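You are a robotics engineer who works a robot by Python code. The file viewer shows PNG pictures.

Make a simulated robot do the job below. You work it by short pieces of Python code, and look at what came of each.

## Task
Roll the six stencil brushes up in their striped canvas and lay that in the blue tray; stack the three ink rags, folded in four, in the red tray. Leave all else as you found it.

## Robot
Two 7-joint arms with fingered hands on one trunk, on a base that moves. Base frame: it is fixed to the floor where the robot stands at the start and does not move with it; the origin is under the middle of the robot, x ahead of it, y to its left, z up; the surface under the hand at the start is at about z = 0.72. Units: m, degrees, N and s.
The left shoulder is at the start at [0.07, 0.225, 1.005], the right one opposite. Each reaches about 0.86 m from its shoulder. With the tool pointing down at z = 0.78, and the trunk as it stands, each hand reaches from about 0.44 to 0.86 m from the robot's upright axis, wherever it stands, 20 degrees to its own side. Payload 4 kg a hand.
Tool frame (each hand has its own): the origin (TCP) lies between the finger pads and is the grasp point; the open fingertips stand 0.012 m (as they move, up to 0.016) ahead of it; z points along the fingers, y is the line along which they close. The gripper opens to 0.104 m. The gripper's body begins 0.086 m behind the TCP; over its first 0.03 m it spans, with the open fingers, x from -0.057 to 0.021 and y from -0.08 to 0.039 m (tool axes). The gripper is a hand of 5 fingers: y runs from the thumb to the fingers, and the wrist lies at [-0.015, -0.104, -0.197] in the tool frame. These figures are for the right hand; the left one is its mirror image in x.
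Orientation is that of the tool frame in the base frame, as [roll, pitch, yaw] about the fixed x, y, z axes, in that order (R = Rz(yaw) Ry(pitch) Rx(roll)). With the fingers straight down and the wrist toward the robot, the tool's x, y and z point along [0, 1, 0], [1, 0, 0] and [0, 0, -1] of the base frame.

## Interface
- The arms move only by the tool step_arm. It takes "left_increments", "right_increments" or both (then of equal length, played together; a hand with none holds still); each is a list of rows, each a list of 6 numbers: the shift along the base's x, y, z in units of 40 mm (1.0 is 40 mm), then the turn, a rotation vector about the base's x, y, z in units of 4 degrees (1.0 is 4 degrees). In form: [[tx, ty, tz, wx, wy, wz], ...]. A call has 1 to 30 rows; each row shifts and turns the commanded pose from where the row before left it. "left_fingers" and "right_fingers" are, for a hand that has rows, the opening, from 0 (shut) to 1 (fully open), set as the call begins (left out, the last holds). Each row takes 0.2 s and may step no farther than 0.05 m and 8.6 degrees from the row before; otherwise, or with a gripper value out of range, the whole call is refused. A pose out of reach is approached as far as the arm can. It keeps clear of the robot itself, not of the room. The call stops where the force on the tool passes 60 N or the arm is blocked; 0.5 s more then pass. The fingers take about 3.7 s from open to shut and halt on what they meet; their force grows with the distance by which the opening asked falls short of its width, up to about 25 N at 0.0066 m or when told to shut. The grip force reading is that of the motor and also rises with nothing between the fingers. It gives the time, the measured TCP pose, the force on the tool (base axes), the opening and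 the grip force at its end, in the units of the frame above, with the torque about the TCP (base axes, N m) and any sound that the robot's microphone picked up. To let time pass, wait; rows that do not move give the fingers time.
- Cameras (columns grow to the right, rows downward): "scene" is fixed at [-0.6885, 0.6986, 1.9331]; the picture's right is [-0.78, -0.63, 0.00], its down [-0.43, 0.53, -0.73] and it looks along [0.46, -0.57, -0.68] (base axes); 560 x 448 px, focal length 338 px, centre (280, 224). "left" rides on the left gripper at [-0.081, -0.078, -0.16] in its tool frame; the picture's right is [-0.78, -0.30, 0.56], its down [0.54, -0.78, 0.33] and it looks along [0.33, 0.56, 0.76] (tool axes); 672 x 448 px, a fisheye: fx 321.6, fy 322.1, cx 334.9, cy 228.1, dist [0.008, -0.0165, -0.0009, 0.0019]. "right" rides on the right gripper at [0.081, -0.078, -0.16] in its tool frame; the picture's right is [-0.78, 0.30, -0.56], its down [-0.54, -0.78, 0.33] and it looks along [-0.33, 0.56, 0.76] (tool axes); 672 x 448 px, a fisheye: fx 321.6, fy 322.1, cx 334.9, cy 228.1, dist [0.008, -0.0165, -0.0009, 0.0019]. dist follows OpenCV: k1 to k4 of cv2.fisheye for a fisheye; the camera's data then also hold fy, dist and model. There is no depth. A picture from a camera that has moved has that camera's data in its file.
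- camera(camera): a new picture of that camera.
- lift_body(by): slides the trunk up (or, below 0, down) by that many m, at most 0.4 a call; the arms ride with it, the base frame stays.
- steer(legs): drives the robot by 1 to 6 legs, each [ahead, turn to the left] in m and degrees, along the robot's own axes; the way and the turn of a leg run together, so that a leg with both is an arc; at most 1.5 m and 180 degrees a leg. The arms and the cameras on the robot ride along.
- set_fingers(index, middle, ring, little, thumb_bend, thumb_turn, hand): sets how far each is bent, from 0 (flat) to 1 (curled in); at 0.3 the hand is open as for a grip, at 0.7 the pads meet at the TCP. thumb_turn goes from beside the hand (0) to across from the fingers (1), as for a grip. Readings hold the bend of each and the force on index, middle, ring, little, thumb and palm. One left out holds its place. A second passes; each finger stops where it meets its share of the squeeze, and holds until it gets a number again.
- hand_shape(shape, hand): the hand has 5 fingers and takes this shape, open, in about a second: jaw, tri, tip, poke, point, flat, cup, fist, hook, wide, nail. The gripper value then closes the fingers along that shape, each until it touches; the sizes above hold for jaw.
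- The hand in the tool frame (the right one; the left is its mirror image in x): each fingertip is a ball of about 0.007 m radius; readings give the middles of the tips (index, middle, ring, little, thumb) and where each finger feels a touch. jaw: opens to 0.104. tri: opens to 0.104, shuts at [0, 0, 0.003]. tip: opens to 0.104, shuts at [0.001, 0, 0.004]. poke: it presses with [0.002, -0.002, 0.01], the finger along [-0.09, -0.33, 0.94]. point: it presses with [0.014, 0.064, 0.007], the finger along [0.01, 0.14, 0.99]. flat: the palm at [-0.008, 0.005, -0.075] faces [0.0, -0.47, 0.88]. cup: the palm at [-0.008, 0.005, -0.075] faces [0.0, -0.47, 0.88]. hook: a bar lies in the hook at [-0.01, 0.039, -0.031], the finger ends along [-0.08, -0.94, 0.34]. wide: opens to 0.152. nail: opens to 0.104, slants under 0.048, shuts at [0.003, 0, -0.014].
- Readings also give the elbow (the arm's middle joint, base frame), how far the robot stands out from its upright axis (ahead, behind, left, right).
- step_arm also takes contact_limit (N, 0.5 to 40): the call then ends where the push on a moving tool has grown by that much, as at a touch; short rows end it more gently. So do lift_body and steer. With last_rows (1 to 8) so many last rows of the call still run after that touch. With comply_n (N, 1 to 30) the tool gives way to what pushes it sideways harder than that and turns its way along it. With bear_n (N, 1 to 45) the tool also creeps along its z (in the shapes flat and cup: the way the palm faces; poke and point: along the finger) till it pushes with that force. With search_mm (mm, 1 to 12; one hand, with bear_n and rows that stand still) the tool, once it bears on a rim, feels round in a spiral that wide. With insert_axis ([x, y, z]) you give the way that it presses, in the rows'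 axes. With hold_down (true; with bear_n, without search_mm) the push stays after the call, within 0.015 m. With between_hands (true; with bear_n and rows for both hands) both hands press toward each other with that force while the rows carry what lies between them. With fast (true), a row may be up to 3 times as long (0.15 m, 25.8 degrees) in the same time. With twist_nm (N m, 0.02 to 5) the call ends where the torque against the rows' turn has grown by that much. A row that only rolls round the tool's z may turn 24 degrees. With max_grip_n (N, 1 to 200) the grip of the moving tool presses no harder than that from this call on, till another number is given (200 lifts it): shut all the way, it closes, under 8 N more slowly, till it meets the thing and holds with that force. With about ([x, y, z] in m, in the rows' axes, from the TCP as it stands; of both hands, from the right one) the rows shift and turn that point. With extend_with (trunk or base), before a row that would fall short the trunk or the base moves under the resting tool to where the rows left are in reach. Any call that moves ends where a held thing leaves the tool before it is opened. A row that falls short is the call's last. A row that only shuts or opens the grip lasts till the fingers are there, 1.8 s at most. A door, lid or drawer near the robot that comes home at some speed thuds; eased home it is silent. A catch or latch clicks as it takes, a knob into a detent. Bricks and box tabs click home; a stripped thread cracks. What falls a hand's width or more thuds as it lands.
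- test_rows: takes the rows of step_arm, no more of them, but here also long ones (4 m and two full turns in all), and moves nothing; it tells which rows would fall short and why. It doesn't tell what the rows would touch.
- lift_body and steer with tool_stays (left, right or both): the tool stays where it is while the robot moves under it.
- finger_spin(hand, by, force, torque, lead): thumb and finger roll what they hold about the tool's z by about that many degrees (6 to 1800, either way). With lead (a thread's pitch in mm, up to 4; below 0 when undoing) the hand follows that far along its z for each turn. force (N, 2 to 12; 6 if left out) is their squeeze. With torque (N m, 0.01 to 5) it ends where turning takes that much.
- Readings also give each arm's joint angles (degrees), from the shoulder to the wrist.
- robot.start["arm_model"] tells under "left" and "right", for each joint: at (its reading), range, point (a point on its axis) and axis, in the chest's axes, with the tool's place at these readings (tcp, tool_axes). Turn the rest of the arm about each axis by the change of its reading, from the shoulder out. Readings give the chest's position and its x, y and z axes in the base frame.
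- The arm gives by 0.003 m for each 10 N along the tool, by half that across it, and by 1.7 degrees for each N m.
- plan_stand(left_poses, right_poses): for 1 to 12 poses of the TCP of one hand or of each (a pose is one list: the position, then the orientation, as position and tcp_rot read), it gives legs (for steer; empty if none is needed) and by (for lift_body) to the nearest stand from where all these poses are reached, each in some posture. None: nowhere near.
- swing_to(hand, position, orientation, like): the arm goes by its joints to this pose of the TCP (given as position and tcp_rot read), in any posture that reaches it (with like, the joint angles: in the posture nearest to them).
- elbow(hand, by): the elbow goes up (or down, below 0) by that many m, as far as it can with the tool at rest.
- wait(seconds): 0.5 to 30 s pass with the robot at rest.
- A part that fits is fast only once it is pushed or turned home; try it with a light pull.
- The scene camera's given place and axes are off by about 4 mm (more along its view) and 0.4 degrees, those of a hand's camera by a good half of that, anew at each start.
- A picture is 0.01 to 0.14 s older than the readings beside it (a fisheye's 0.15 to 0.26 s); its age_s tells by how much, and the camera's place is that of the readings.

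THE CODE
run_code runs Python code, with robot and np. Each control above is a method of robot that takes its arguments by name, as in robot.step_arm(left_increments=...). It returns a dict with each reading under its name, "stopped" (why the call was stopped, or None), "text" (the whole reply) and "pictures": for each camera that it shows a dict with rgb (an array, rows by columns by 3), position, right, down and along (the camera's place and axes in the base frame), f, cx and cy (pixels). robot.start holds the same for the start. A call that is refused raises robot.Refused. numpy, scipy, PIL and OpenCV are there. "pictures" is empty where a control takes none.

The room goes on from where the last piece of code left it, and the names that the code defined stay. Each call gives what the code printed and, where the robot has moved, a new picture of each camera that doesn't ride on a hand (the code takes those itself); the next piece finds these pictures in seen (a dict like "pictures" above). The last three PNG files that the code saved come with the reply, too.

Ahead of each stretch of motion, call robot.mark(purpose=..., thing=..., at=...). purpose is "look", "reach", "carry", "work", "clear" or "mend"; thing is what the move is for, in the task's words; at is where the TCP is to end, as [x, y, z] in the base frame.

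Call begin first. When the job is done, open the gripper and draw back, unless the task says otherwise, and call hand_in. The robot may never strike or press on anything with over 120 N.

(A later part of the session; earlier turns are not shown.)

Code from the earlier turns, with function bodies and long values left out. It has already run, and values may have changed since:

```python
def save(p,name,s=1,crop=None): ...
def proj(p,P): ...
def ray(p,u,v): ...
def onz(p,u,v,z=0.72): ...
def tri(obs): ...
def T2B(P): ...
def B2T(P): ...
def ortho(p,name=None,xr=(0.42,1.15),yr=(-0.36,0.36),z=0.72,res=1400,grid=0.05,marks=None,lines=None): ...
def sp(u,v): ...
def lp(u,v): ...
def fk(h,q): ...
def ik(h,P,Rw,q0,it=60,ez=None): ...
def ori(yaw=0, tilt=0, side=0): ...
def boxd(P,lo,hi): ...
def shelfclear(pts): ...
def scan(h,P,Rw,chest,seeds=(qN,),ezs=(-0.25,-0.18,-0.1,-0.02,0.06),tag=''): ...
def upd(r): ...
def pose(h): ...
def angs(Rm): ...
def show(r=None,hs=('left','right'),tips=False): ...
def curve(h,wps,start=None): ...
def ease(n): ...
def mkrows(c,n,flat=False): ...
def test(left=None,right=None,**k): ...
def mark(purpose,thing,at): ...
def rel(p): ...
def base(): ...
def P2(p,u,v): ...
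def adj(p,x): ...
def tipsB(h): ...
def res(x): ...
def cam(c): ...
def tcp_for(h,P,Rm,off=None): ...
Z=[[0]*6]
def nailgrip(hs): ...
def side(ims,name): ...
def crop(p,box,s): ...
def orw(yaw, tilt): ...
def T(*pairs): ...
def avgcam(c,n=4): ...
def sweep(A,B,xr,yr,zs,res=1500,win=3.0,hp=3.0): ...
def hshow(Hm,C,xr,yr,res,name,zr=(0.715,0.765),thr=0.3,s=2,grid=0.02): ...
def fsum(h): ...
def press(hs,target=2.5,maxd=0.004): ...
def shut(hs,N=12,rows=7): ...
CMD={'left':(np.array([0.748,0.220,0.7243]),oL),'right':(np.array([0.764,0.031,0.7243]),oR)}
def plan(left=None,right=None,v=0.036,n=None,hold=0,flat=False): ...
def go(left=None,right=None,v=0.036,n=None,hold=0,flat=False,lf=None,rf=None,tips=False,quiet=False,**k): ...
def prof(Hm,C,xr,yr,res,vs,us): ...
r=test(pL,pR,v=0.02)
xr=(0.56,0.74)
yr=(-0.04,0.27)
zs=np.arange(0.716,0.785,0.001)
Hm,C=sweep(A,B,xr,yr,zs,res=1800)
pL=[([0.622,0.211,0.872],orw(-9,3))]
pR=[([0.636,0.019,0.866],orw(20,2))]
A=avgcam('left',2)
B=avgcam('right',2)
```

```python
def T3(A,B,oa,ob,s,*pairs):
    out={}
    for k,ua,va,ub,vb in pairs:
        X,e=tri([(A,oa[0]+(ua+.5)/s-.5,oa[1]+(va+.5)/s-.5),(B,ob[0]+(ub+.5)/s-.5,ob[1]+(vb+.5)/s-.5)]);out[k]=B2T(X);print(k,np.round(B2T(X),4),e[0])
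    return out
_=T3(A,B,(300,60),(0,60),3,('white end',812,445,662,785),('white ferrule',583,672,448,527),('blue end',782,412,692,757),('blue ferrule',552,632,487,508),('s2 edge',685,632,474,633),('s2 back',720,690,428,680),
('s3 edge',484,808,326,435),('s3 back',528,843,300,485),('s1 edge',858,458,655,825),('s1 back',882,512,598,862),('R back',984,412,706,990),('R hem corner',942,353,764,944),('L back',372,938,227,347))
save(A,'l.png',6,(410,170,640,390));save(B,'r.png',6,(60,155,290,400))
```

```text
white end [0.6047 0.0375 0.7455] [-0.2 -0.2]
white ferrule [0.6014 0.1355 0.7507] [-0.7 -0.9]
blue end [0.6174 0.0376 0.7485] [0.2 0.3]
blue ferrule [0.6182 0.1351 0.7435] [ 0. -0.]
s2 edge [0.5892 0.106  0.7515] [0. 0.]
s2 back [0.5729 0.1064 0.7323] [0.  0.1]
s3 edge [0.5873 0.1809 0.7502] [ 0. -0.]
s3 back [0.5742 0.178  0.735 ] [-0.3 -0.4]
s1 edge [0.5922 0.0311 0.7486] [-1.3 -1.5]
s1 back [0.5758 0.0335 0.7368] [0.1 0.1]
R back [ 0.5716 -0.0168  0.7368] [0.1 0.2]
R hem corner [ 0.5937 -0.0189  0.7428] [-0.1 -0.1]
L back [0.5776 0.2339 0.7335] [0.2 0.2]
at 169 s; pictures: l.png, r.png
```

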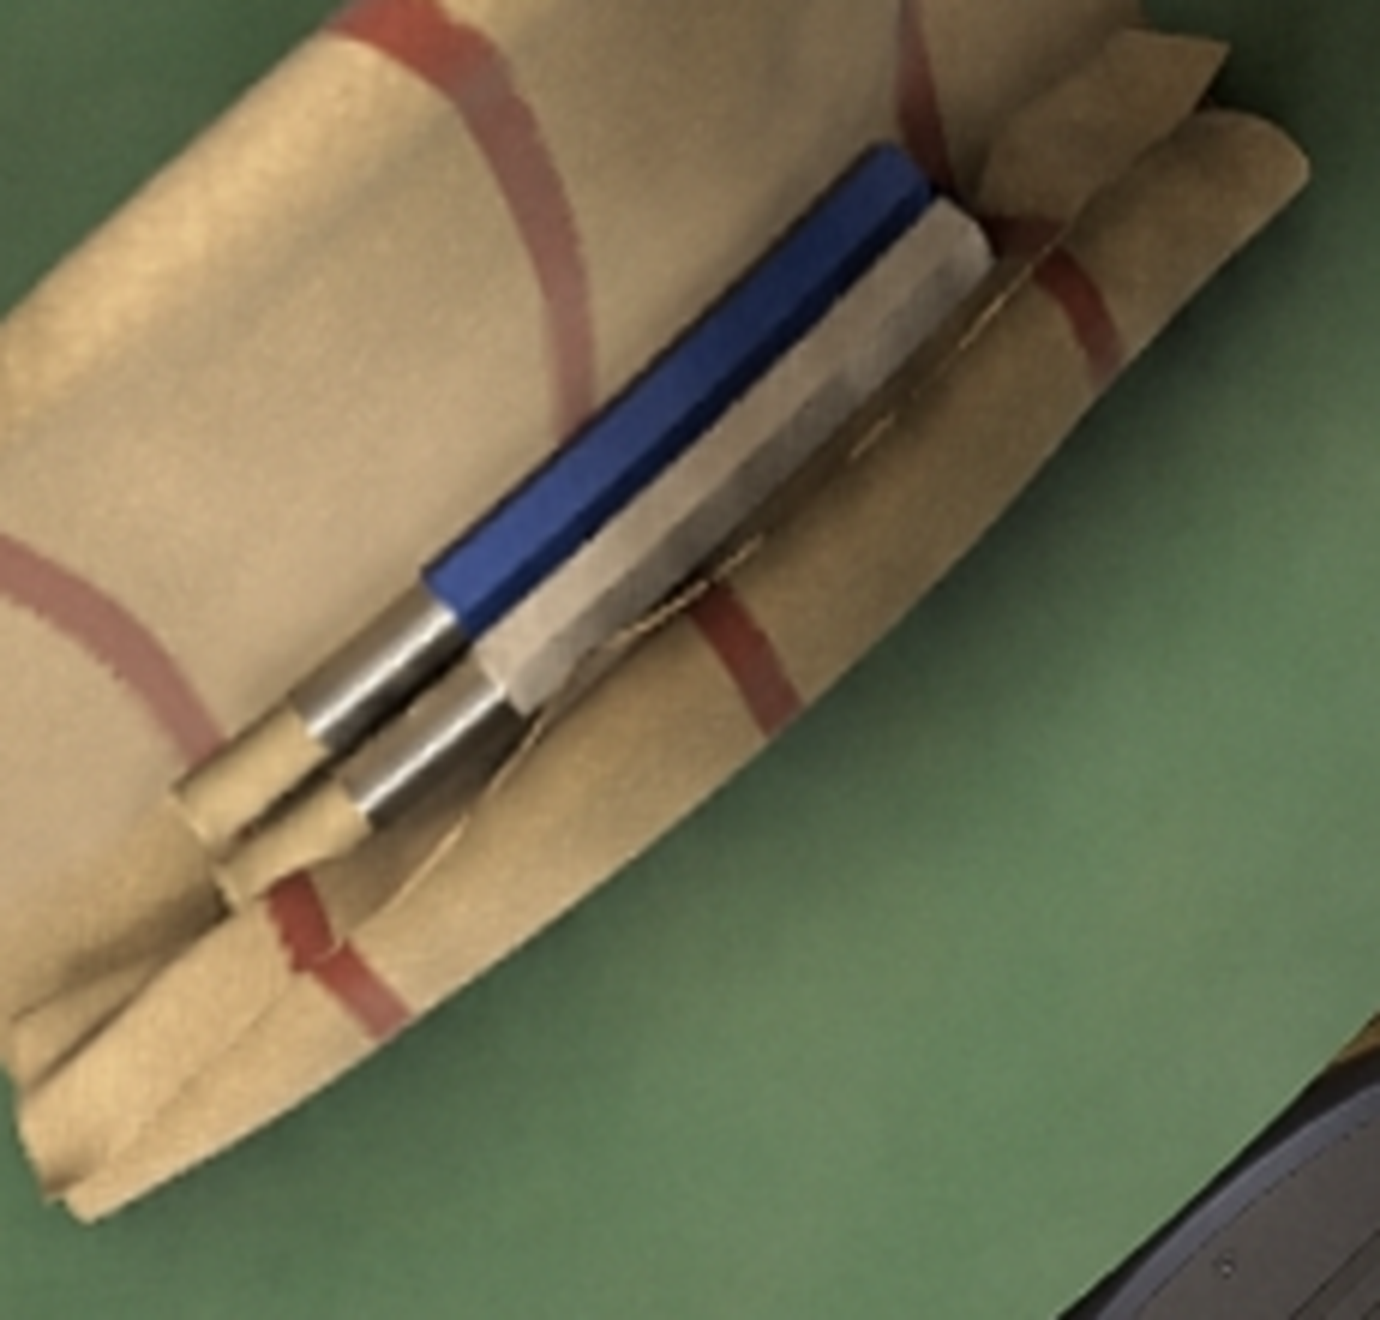

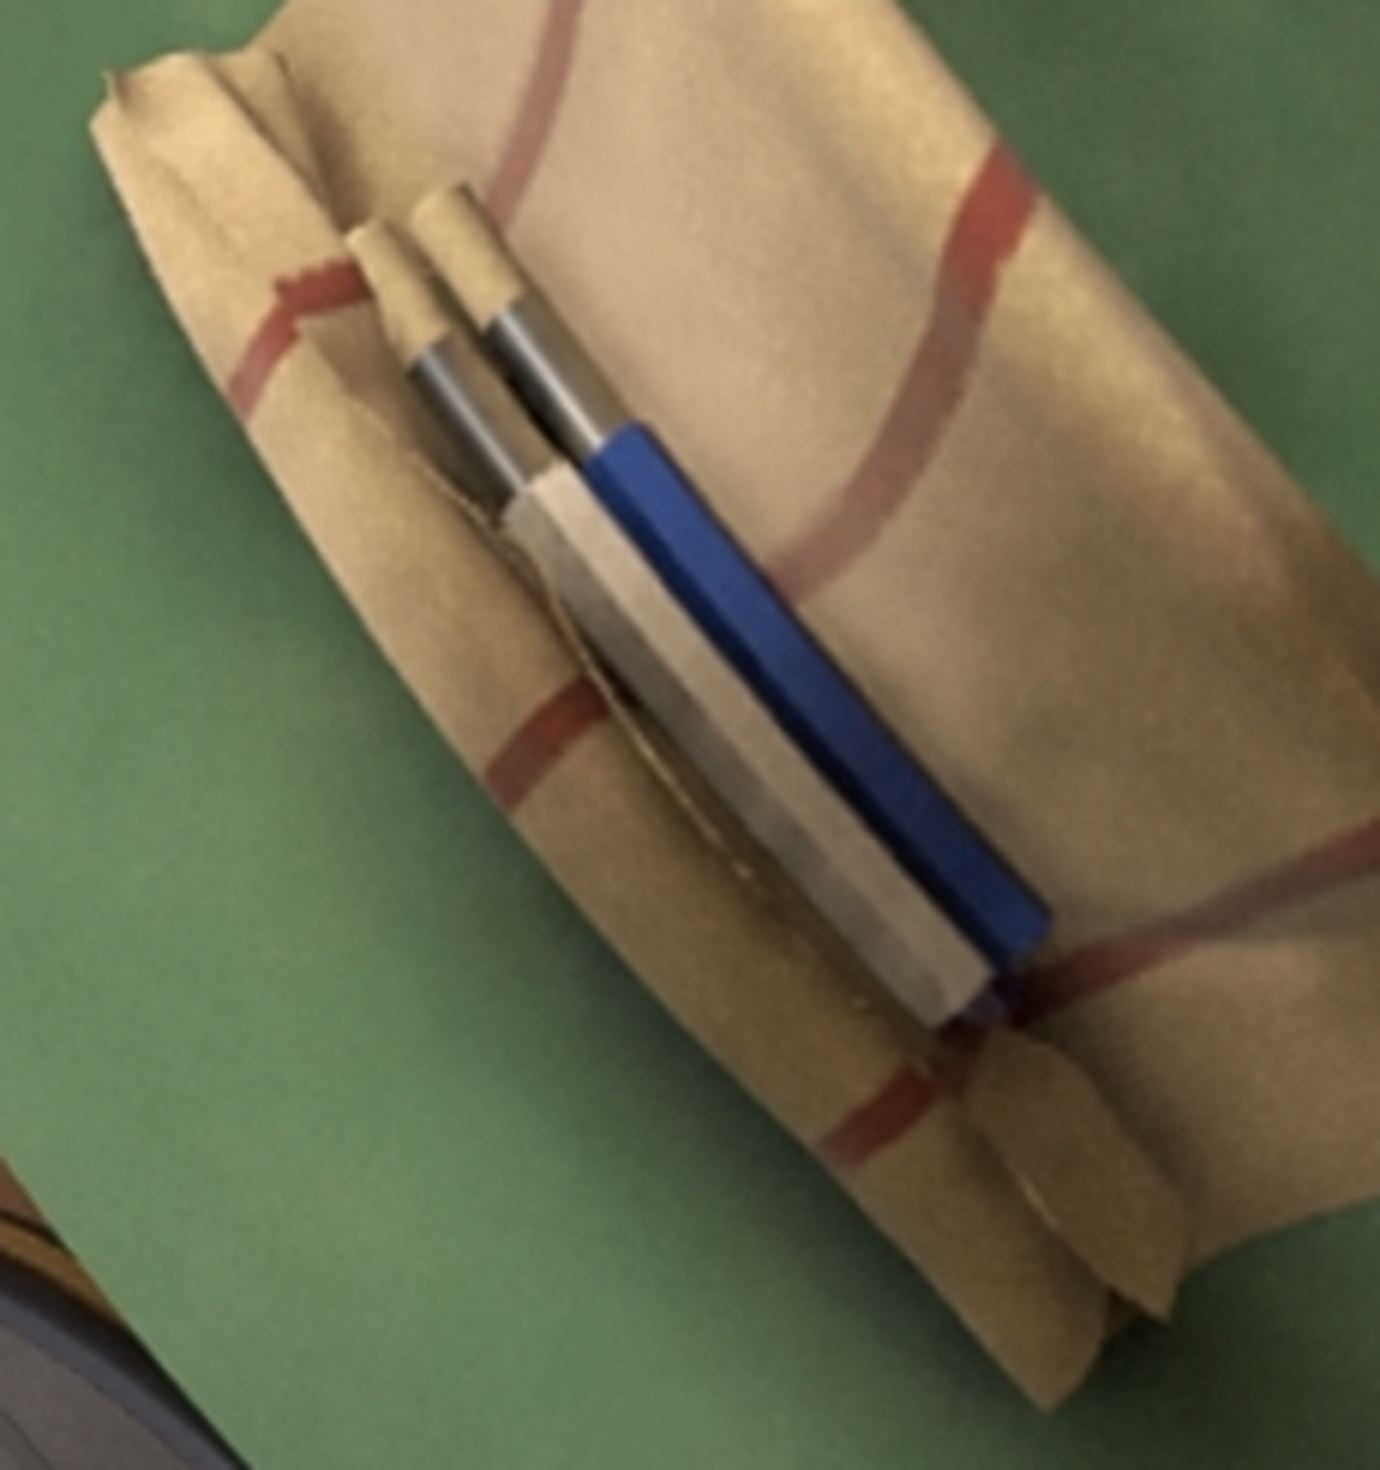

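```python
mark('mend','striped canvas',[0.795,0.02,0.736])
pL=[([0.69,0.213,0.835],orw(-9,0)),([0.755,0.214,0.775],orw(-9,-1)),([0.785,0.214,0.738],orw(-9,-1))]
pR=[([0.703,0.021,0.83],orw(20,0)),([0.766,0.022,0.773],orw(20,-1)),([0.795,0.022,0.738],orw(20,-1))]
r=test(pL,pR,v=0.02)
if 'every row is in reach' in r['text']: go(pL,pR,v=0.02)
A=avgcam('left',2);B=avgcam('right',2);save(A,'l.png',2);save(B,'r.png',2)
```

```text
13 rows: every row is in reach
left [0.7856 0.2139 0.7385] [-9.  -1.2 -0.1] F [6.0, -0.7, -4.2] w 0.0 gf 12.4 [0.1, 0.0, 0.0, 0.0, 0.0, 0.0] q [ 51  33 -56  83  38 -64  34] elb [0.44 0.43 0.92]
right [0.7943 0.022  0.7383] [19.9 -1.1  0.2] F [-1.0, 2.5, -0.8] w 0.0 gf 11.8 [0.0, 0.0, 0.0, 0.0, 0.0, 0.0] q [  72   16  -88   69 -130   52 -136] elb [ 0.51 -0.26  0.99]
t 172.3
at 172 s; pictures: scene, l.png, r.png
```

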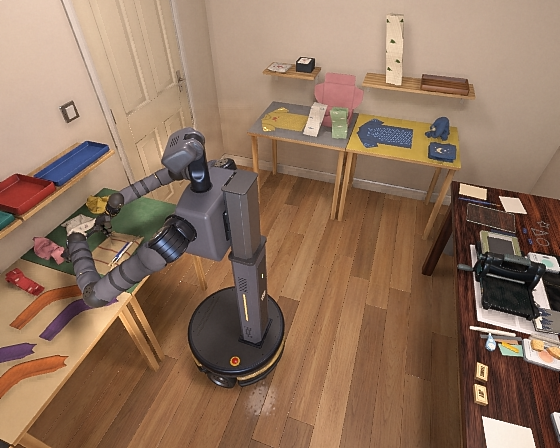

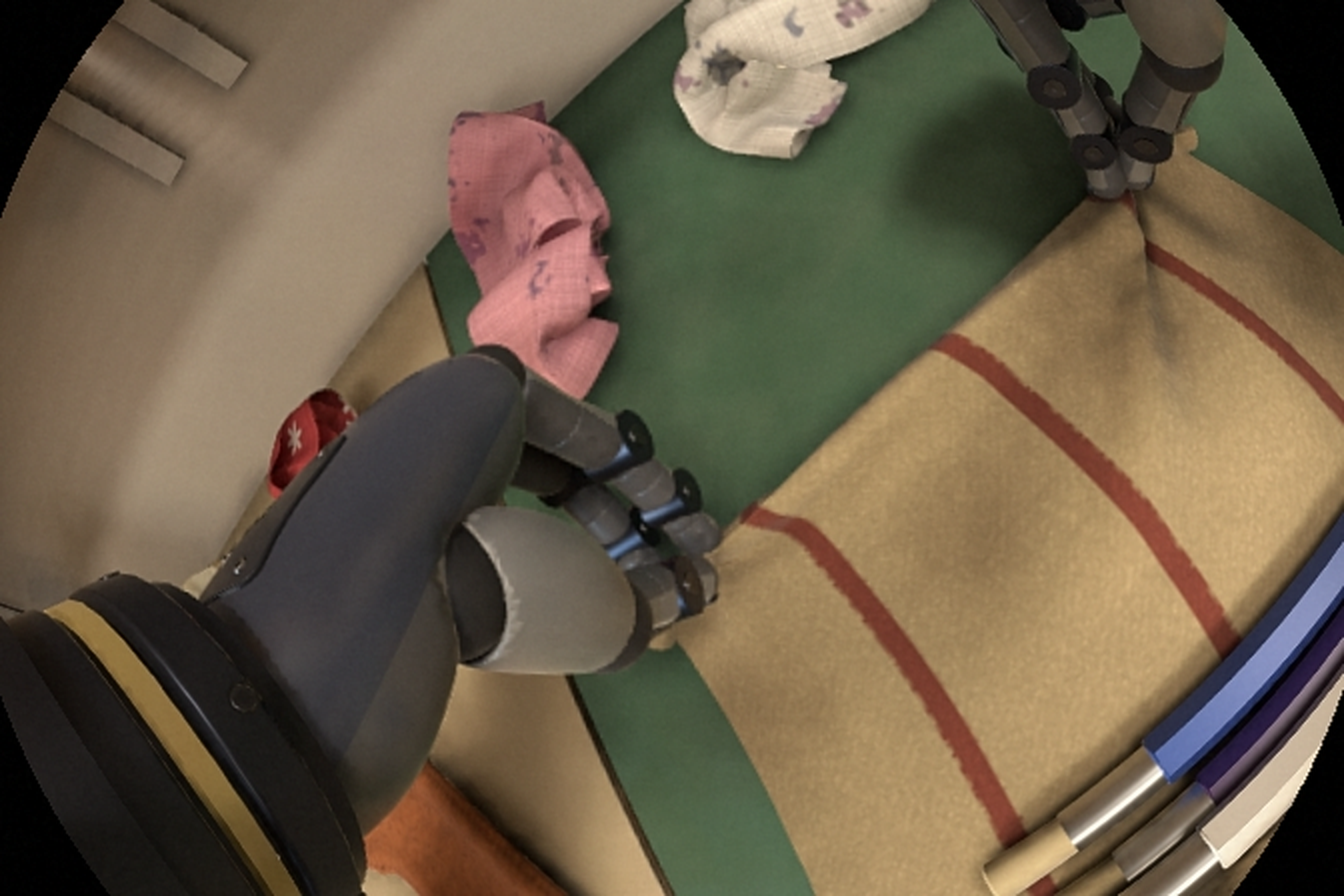

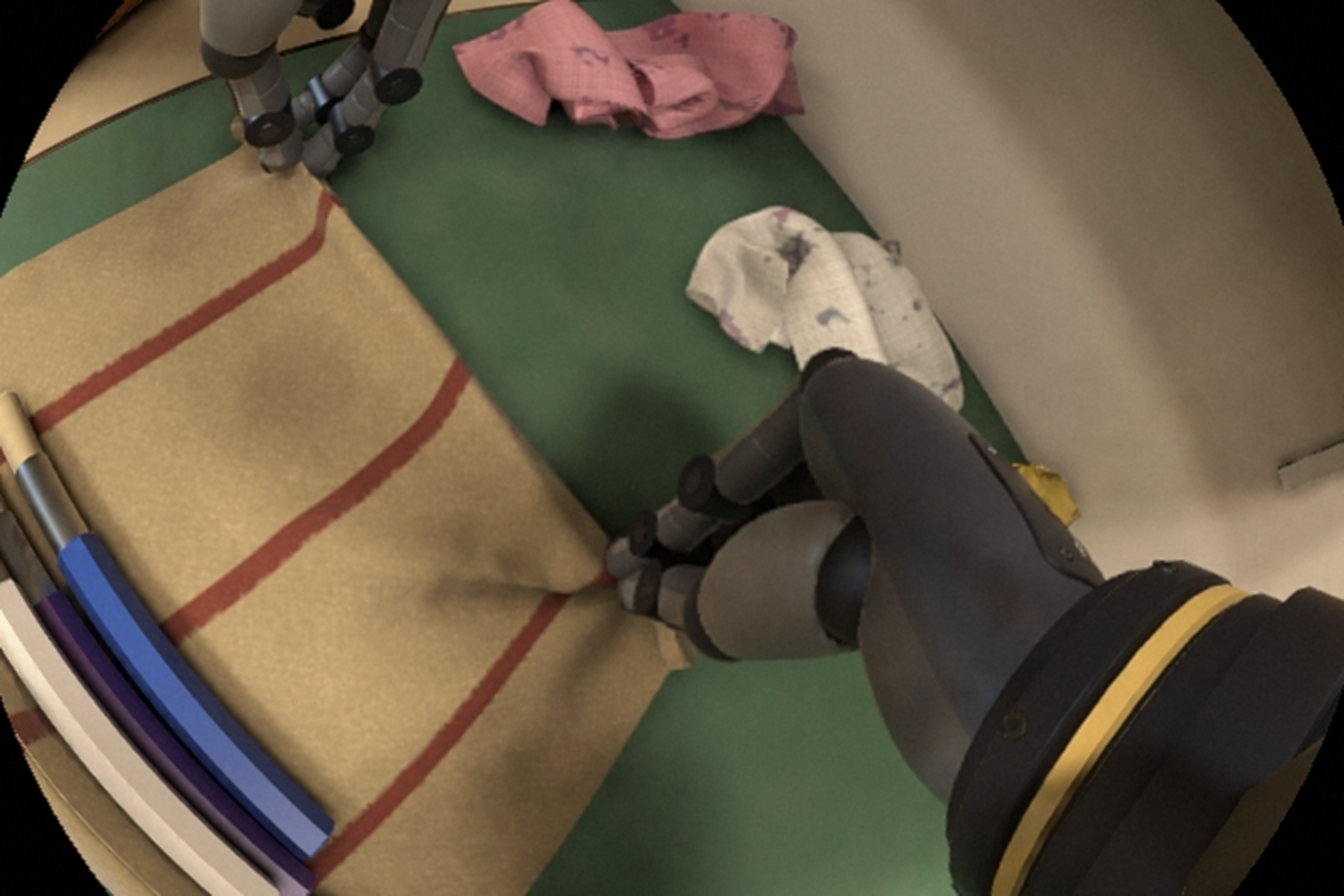

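```python
def dmove(h,ds,Rm=None):
    p,Rr=CMD.get(h) or pose(h);Rm=Rr if Rm is None else Rm
    return [(p+np.array(d),Rm) for d in ds]
ds=[[0.002,0,0.022],[-0.004,0,0.012],[-0.018,0,-0.002]]
go(dmove('left',ds,orw(-9,-1)),dmove('right',ds,orw(20,-1)),v=0.012)
A=cam('left');B=cam('right');save(A,'l0.png',2)
r=robot.step_arm(left_increments=Z*1,right_increments=Z*1,left_fingers=0.25,right_fingers=0.25);show(r)
A=avgcam('left',2);B=avgcam('right',2);save(A,'l.png',2);save(B,'r.png',2)
```

```text
left [0.7675 0.2138 0.7369] [-9.  -1.2 -0.1] F [5.2, 0.8, -2.0] w 0.0 gf 12.6 [0.1, 0.0, 0.1, 0.0, 0.0, 0.0] q [ 49  35 -56  88  37 -65  36] elb [0.43 0.44 0.92]
right [0.777  0.0219 0.7367] [19.9 -0.9  0.2] F [-0.9, 1.5, 0.1] w 0.0 gf 12.3 [0.1, 0.0, 0.1, 0.1, 0.0, 0.1] q [  71   18  -89   75 -133   54 -132] elb [ 0.51 -0.27  0.99]
t 174.0
left [0.7677 0.2149 0.7364] [-9.  -1.3 -0. ] F [3.8, 1.5, -2.0] w 0.0274 gf 0.0 [0.0, 0.0, 0.0, 0.1, 0.1, 0.0] q [ 49  35 -56  88  37 -65  36] elb [0.43 0.44 0.92]
right [0.7774 0.0213 0.7363] [19.9 -1.   0.2] F [-0.3, -0.6, 0.0] w 0.0256 gf 0.1 [0.0, 0.1, 0.0, 0.0, 0.0, 0.1] q [  71   18  -89   74 -132   54 -132] elb [ 0.51 -0.27  0.99]
t 175.4
at 175 s; pictures: scene, l0.png, l.png, r.png
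```

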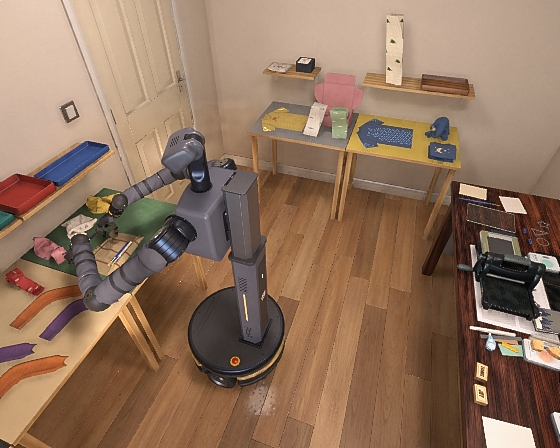

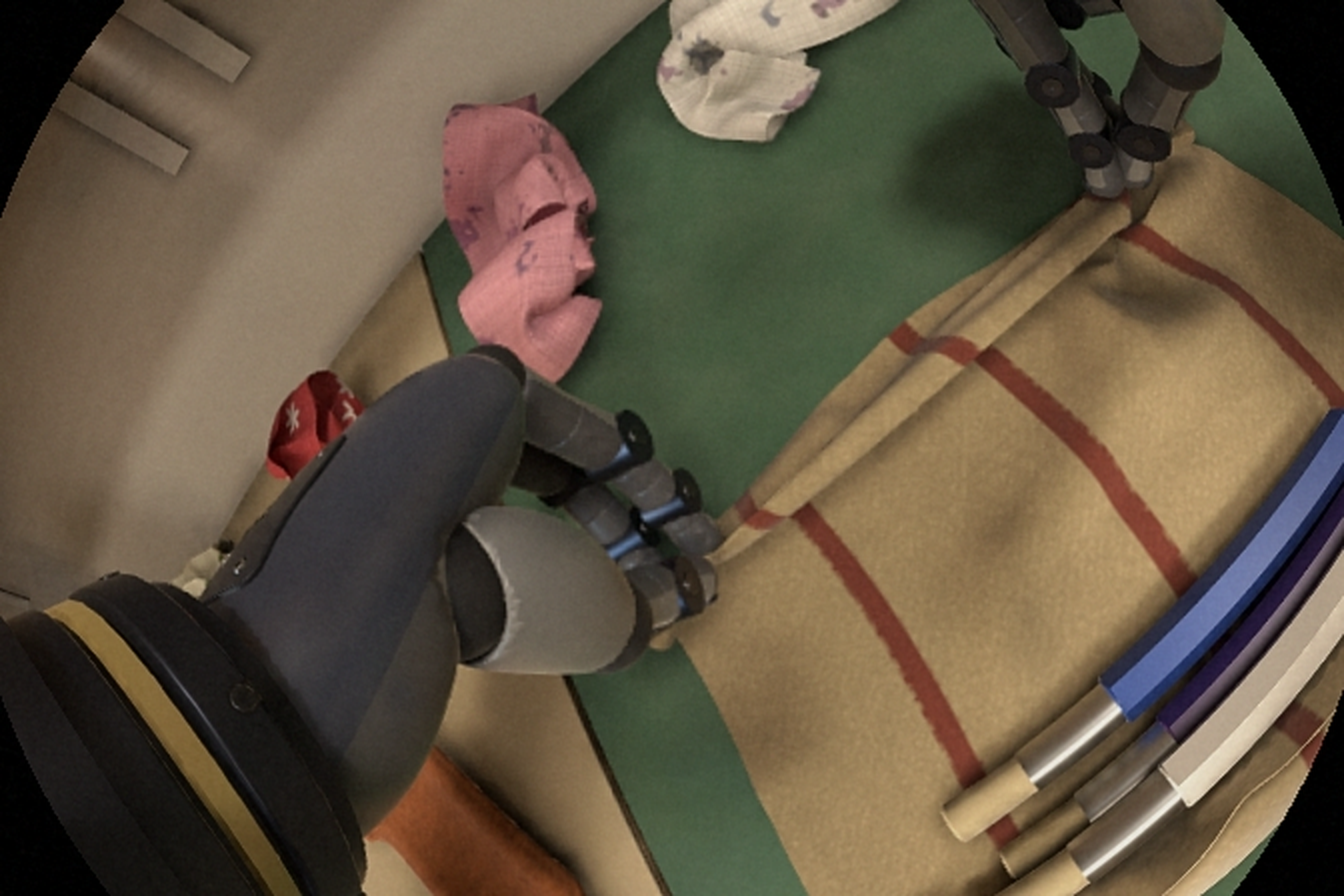

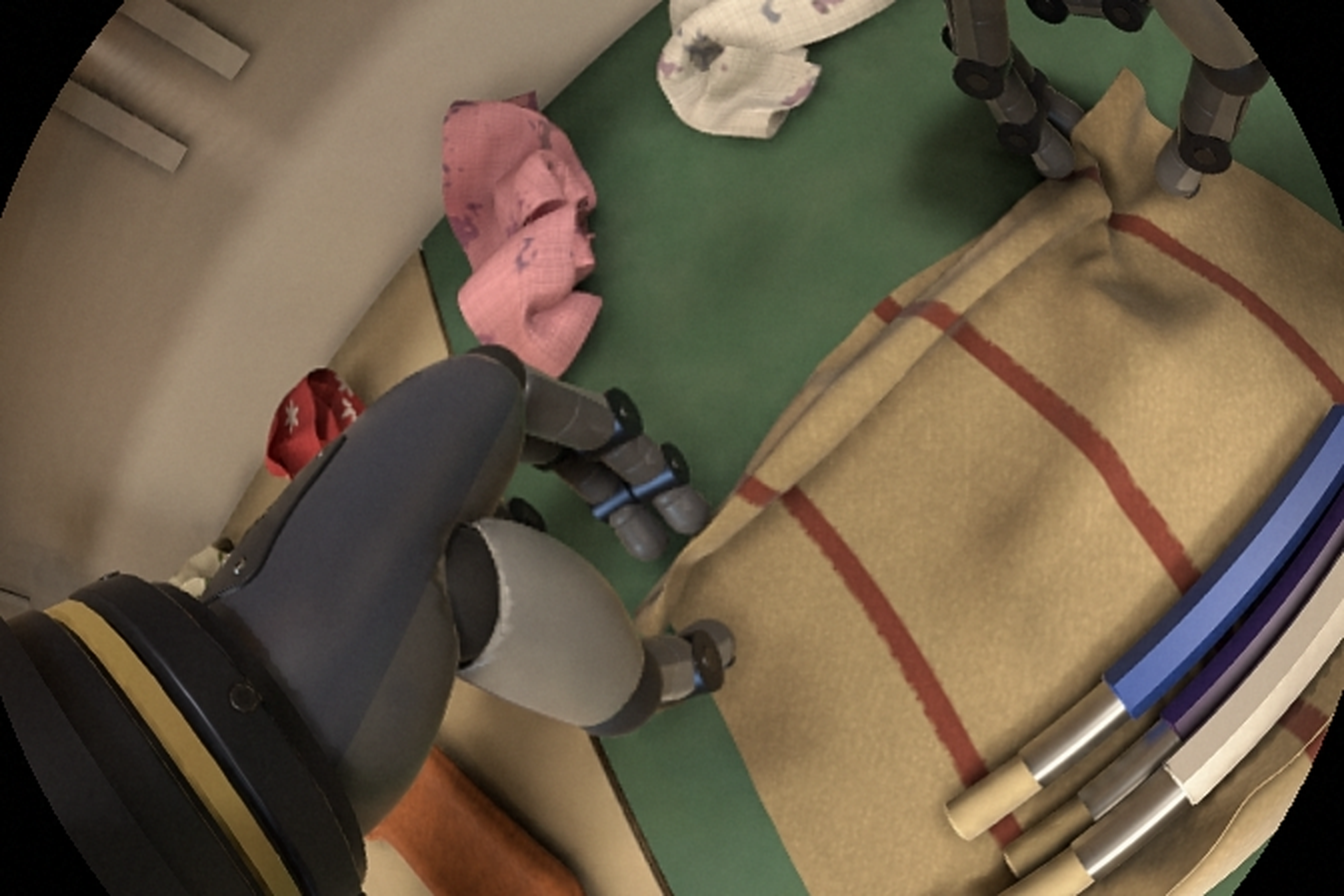

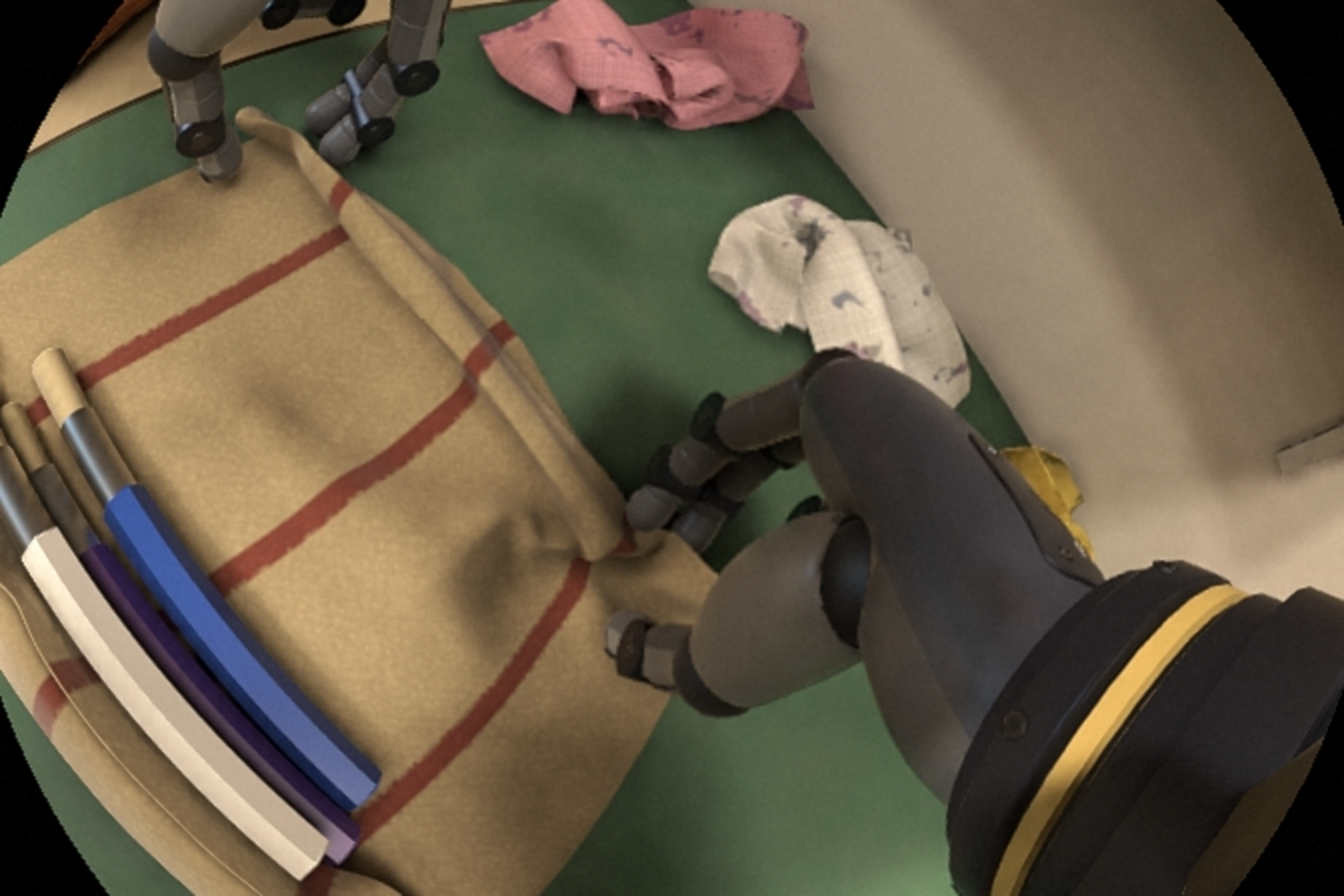

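```python
pl_,_=pose('left');pr_,_=pose('right')
mark('reach','near edge of the striped canvas',[0.61,0.04,0.76])
oL=ori(-22,-8);oR=ori(22,-8)
go([(pl_+[0,0,0.025],orw(-9,-1)),([0.69,0.205,0.785],oL),([0.625,0.195,0.785],oL)],[(pr_+[0,0,0.025],orw(20,-1)),([0.69,0.022,0.785],oR),([0.625,0.022,0.785],oR)])
A=avgcam('left',3);B=avgcam('right',3);save(A,'l.png',4,(300,50,650,380));save(B,'r.png',4,(30,50,380,380))
xr=(0.57,0.70);yr=(-0.04,0.27);zs=np.arange(0.716,0.77,0.001)
Hm,C=sweep(A,B,xr,yr,zs,res=1800)
hshow(Hm,C,xr,yr,1800,'h.png',zr=(0.715,0.77))
prof(Hm,C,xr,yr,1800,(0.05,0.08,0.11,0.14,0.17),np.arange(0.58,0.68,0.005))
```

```text
left [0.6242 0.1947 0.7848] [-21.8  -7.8  -0. ] F [4.9, 3.4, -4.0] w 0.0274 gf 0.1 [0.1, 0.0, 0.1, 0.1, 0.0, 0.0] q [ 46  47 -56 118  47 -78  38] elb [0.39 0.49 0.94]
right [0.6241 0.0219 0.7847] [22.1 -7.9  0.4] F [-0.2, -0.2, 0.1] w 0.0256 gf 0.0 [0.0, 0.0, 0.0, 0.1, 0.0, 0.1] q [  73   27  -89  109 -132   74 -117] elb [ 0.49 -0.33  1.01]
t 177.2
u      580  585  590  595  600  605  610  615  620  625  630  635  640  645  650  655  660  665  670  675  680
0.050   28    2   47   -4   -4    0   -4   43   23   18    9    0    9   -1    8   -4   -1   35   36   34   11
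0.080    8   -4    7   30   16    1   41   42   31   21    4   -4   26   13    2   -4   45   35   26   20   10
0.110   38   27   18    2   11   -4   17   24   28   26   45   34   22   11   -1   31   35   40    4   10    2
0.140   39    4   10    5    5   37   46   30   18   21   21   15   25   21    7   12    2   13    6   34   16
0.170   40   14   33   18    2   18   23   27   29   39   36   27   -4   39   32   23   14    6   33    4    2
at 177 s; pictures: scene, l.png, r.png, h.png
```

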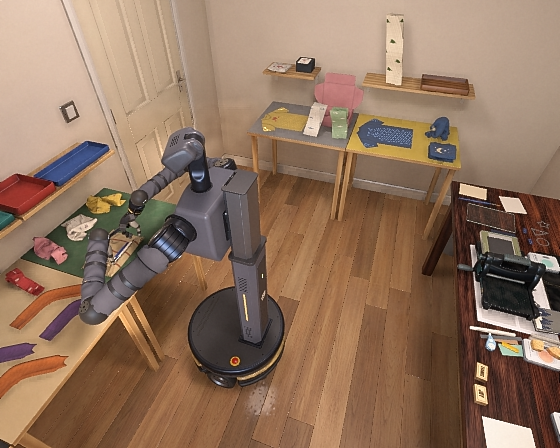

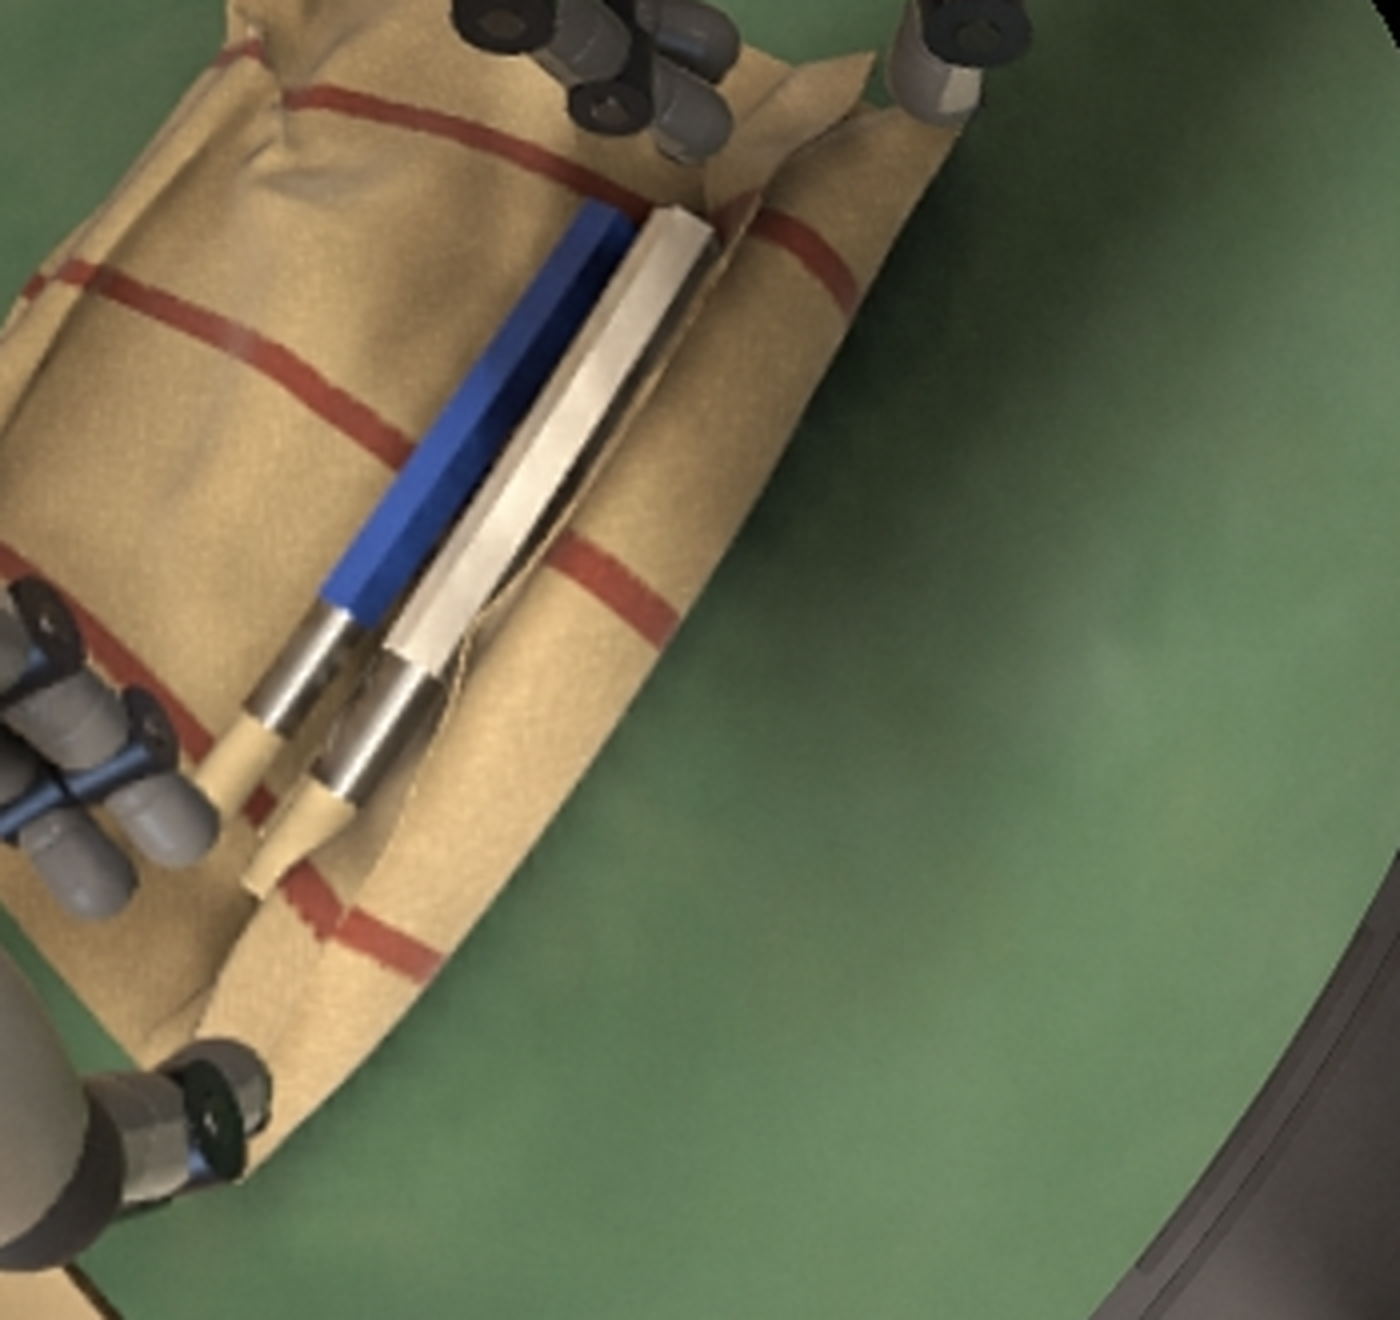

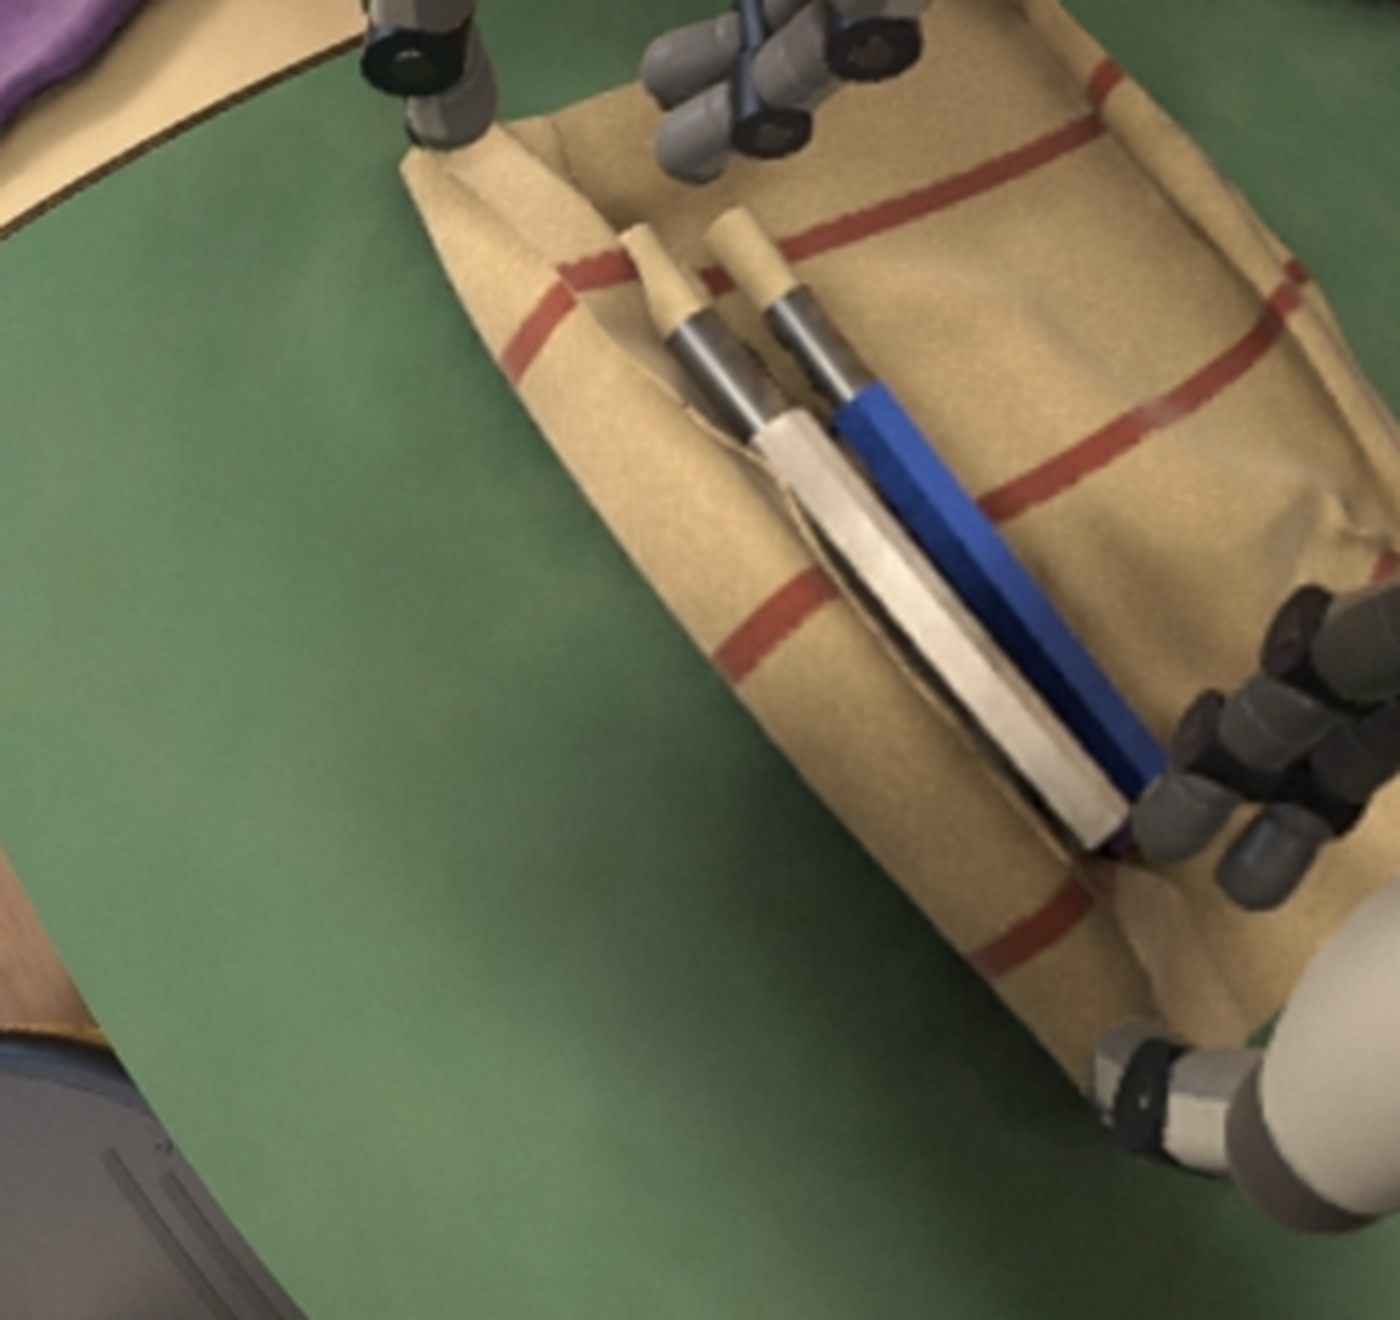

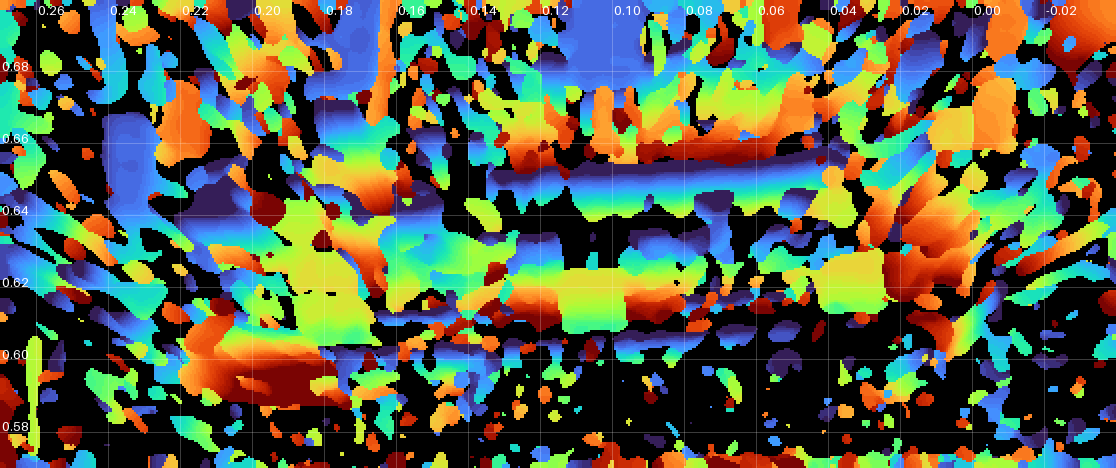

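```python
_=T3(A,B,(300,50),(30,50),4,('white end top',690,215,1110,828),('white ferrule top',410,660,780,422),('blue end',607,207,1157,780),('blue ferrule',348,610,858,400),
('s2 at edge',563,540,826,578),('s2 back',668,632,725,668),('edge kink',470,630,778,472),('edge v.15',445,735,690,405),('s3 edge',335,925,567,280),('s3 back',432,968,510,370),('s1 edge',757,200,1090,880),('s1 back',850,300,985,965),('R hem corner',873,53,1250,1040),('L back',245,1182,402,165))
save(A,'l.png',8,(380,90,530,260));save(B,'r.png',8,(170,130,340,300))
```

```text
white end top [0.6428 0.0388 0.7485] [0.4 0.3]
white ferrule top [0.6395 0.1362 0.7432] [0.4 0.3]
blue end [0.6666 0.037  0.7317] [1.  0.7]
blue ferrule [0.6615 0.1354 0.7318] [0.4 0.2]
s2 at edge [0.6253 0.1051 0.7529] [0.6 0.4]
s2 back [0.6073 0.1048 0.7317] [0.6 0.5]
edge kink [0.6303 0.1263 0.7507] [0.5 0.4]
edge v.15 [0.6201 0.1428 0.7585] [-0.1 -0.1]
s3 edge [0.6175 0.1791 0.7505] [0.7 0.5]
s3 back [0.6049 0.177  0.7313] [0.7 0.5]
s1 edge [0.6279 0.0365 0.7607] [0.5 0.4]
s1 back [0.6126 0.0324 0.7335] [0.9 0.6]
R hem corner [ 0.6272 -0.0024  0.7646] [-3.8 -3.3]
L back [0.6057 0.2294 0.7346] [-0. -0.]
at 177 s; pictures: l.png, r.png
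```

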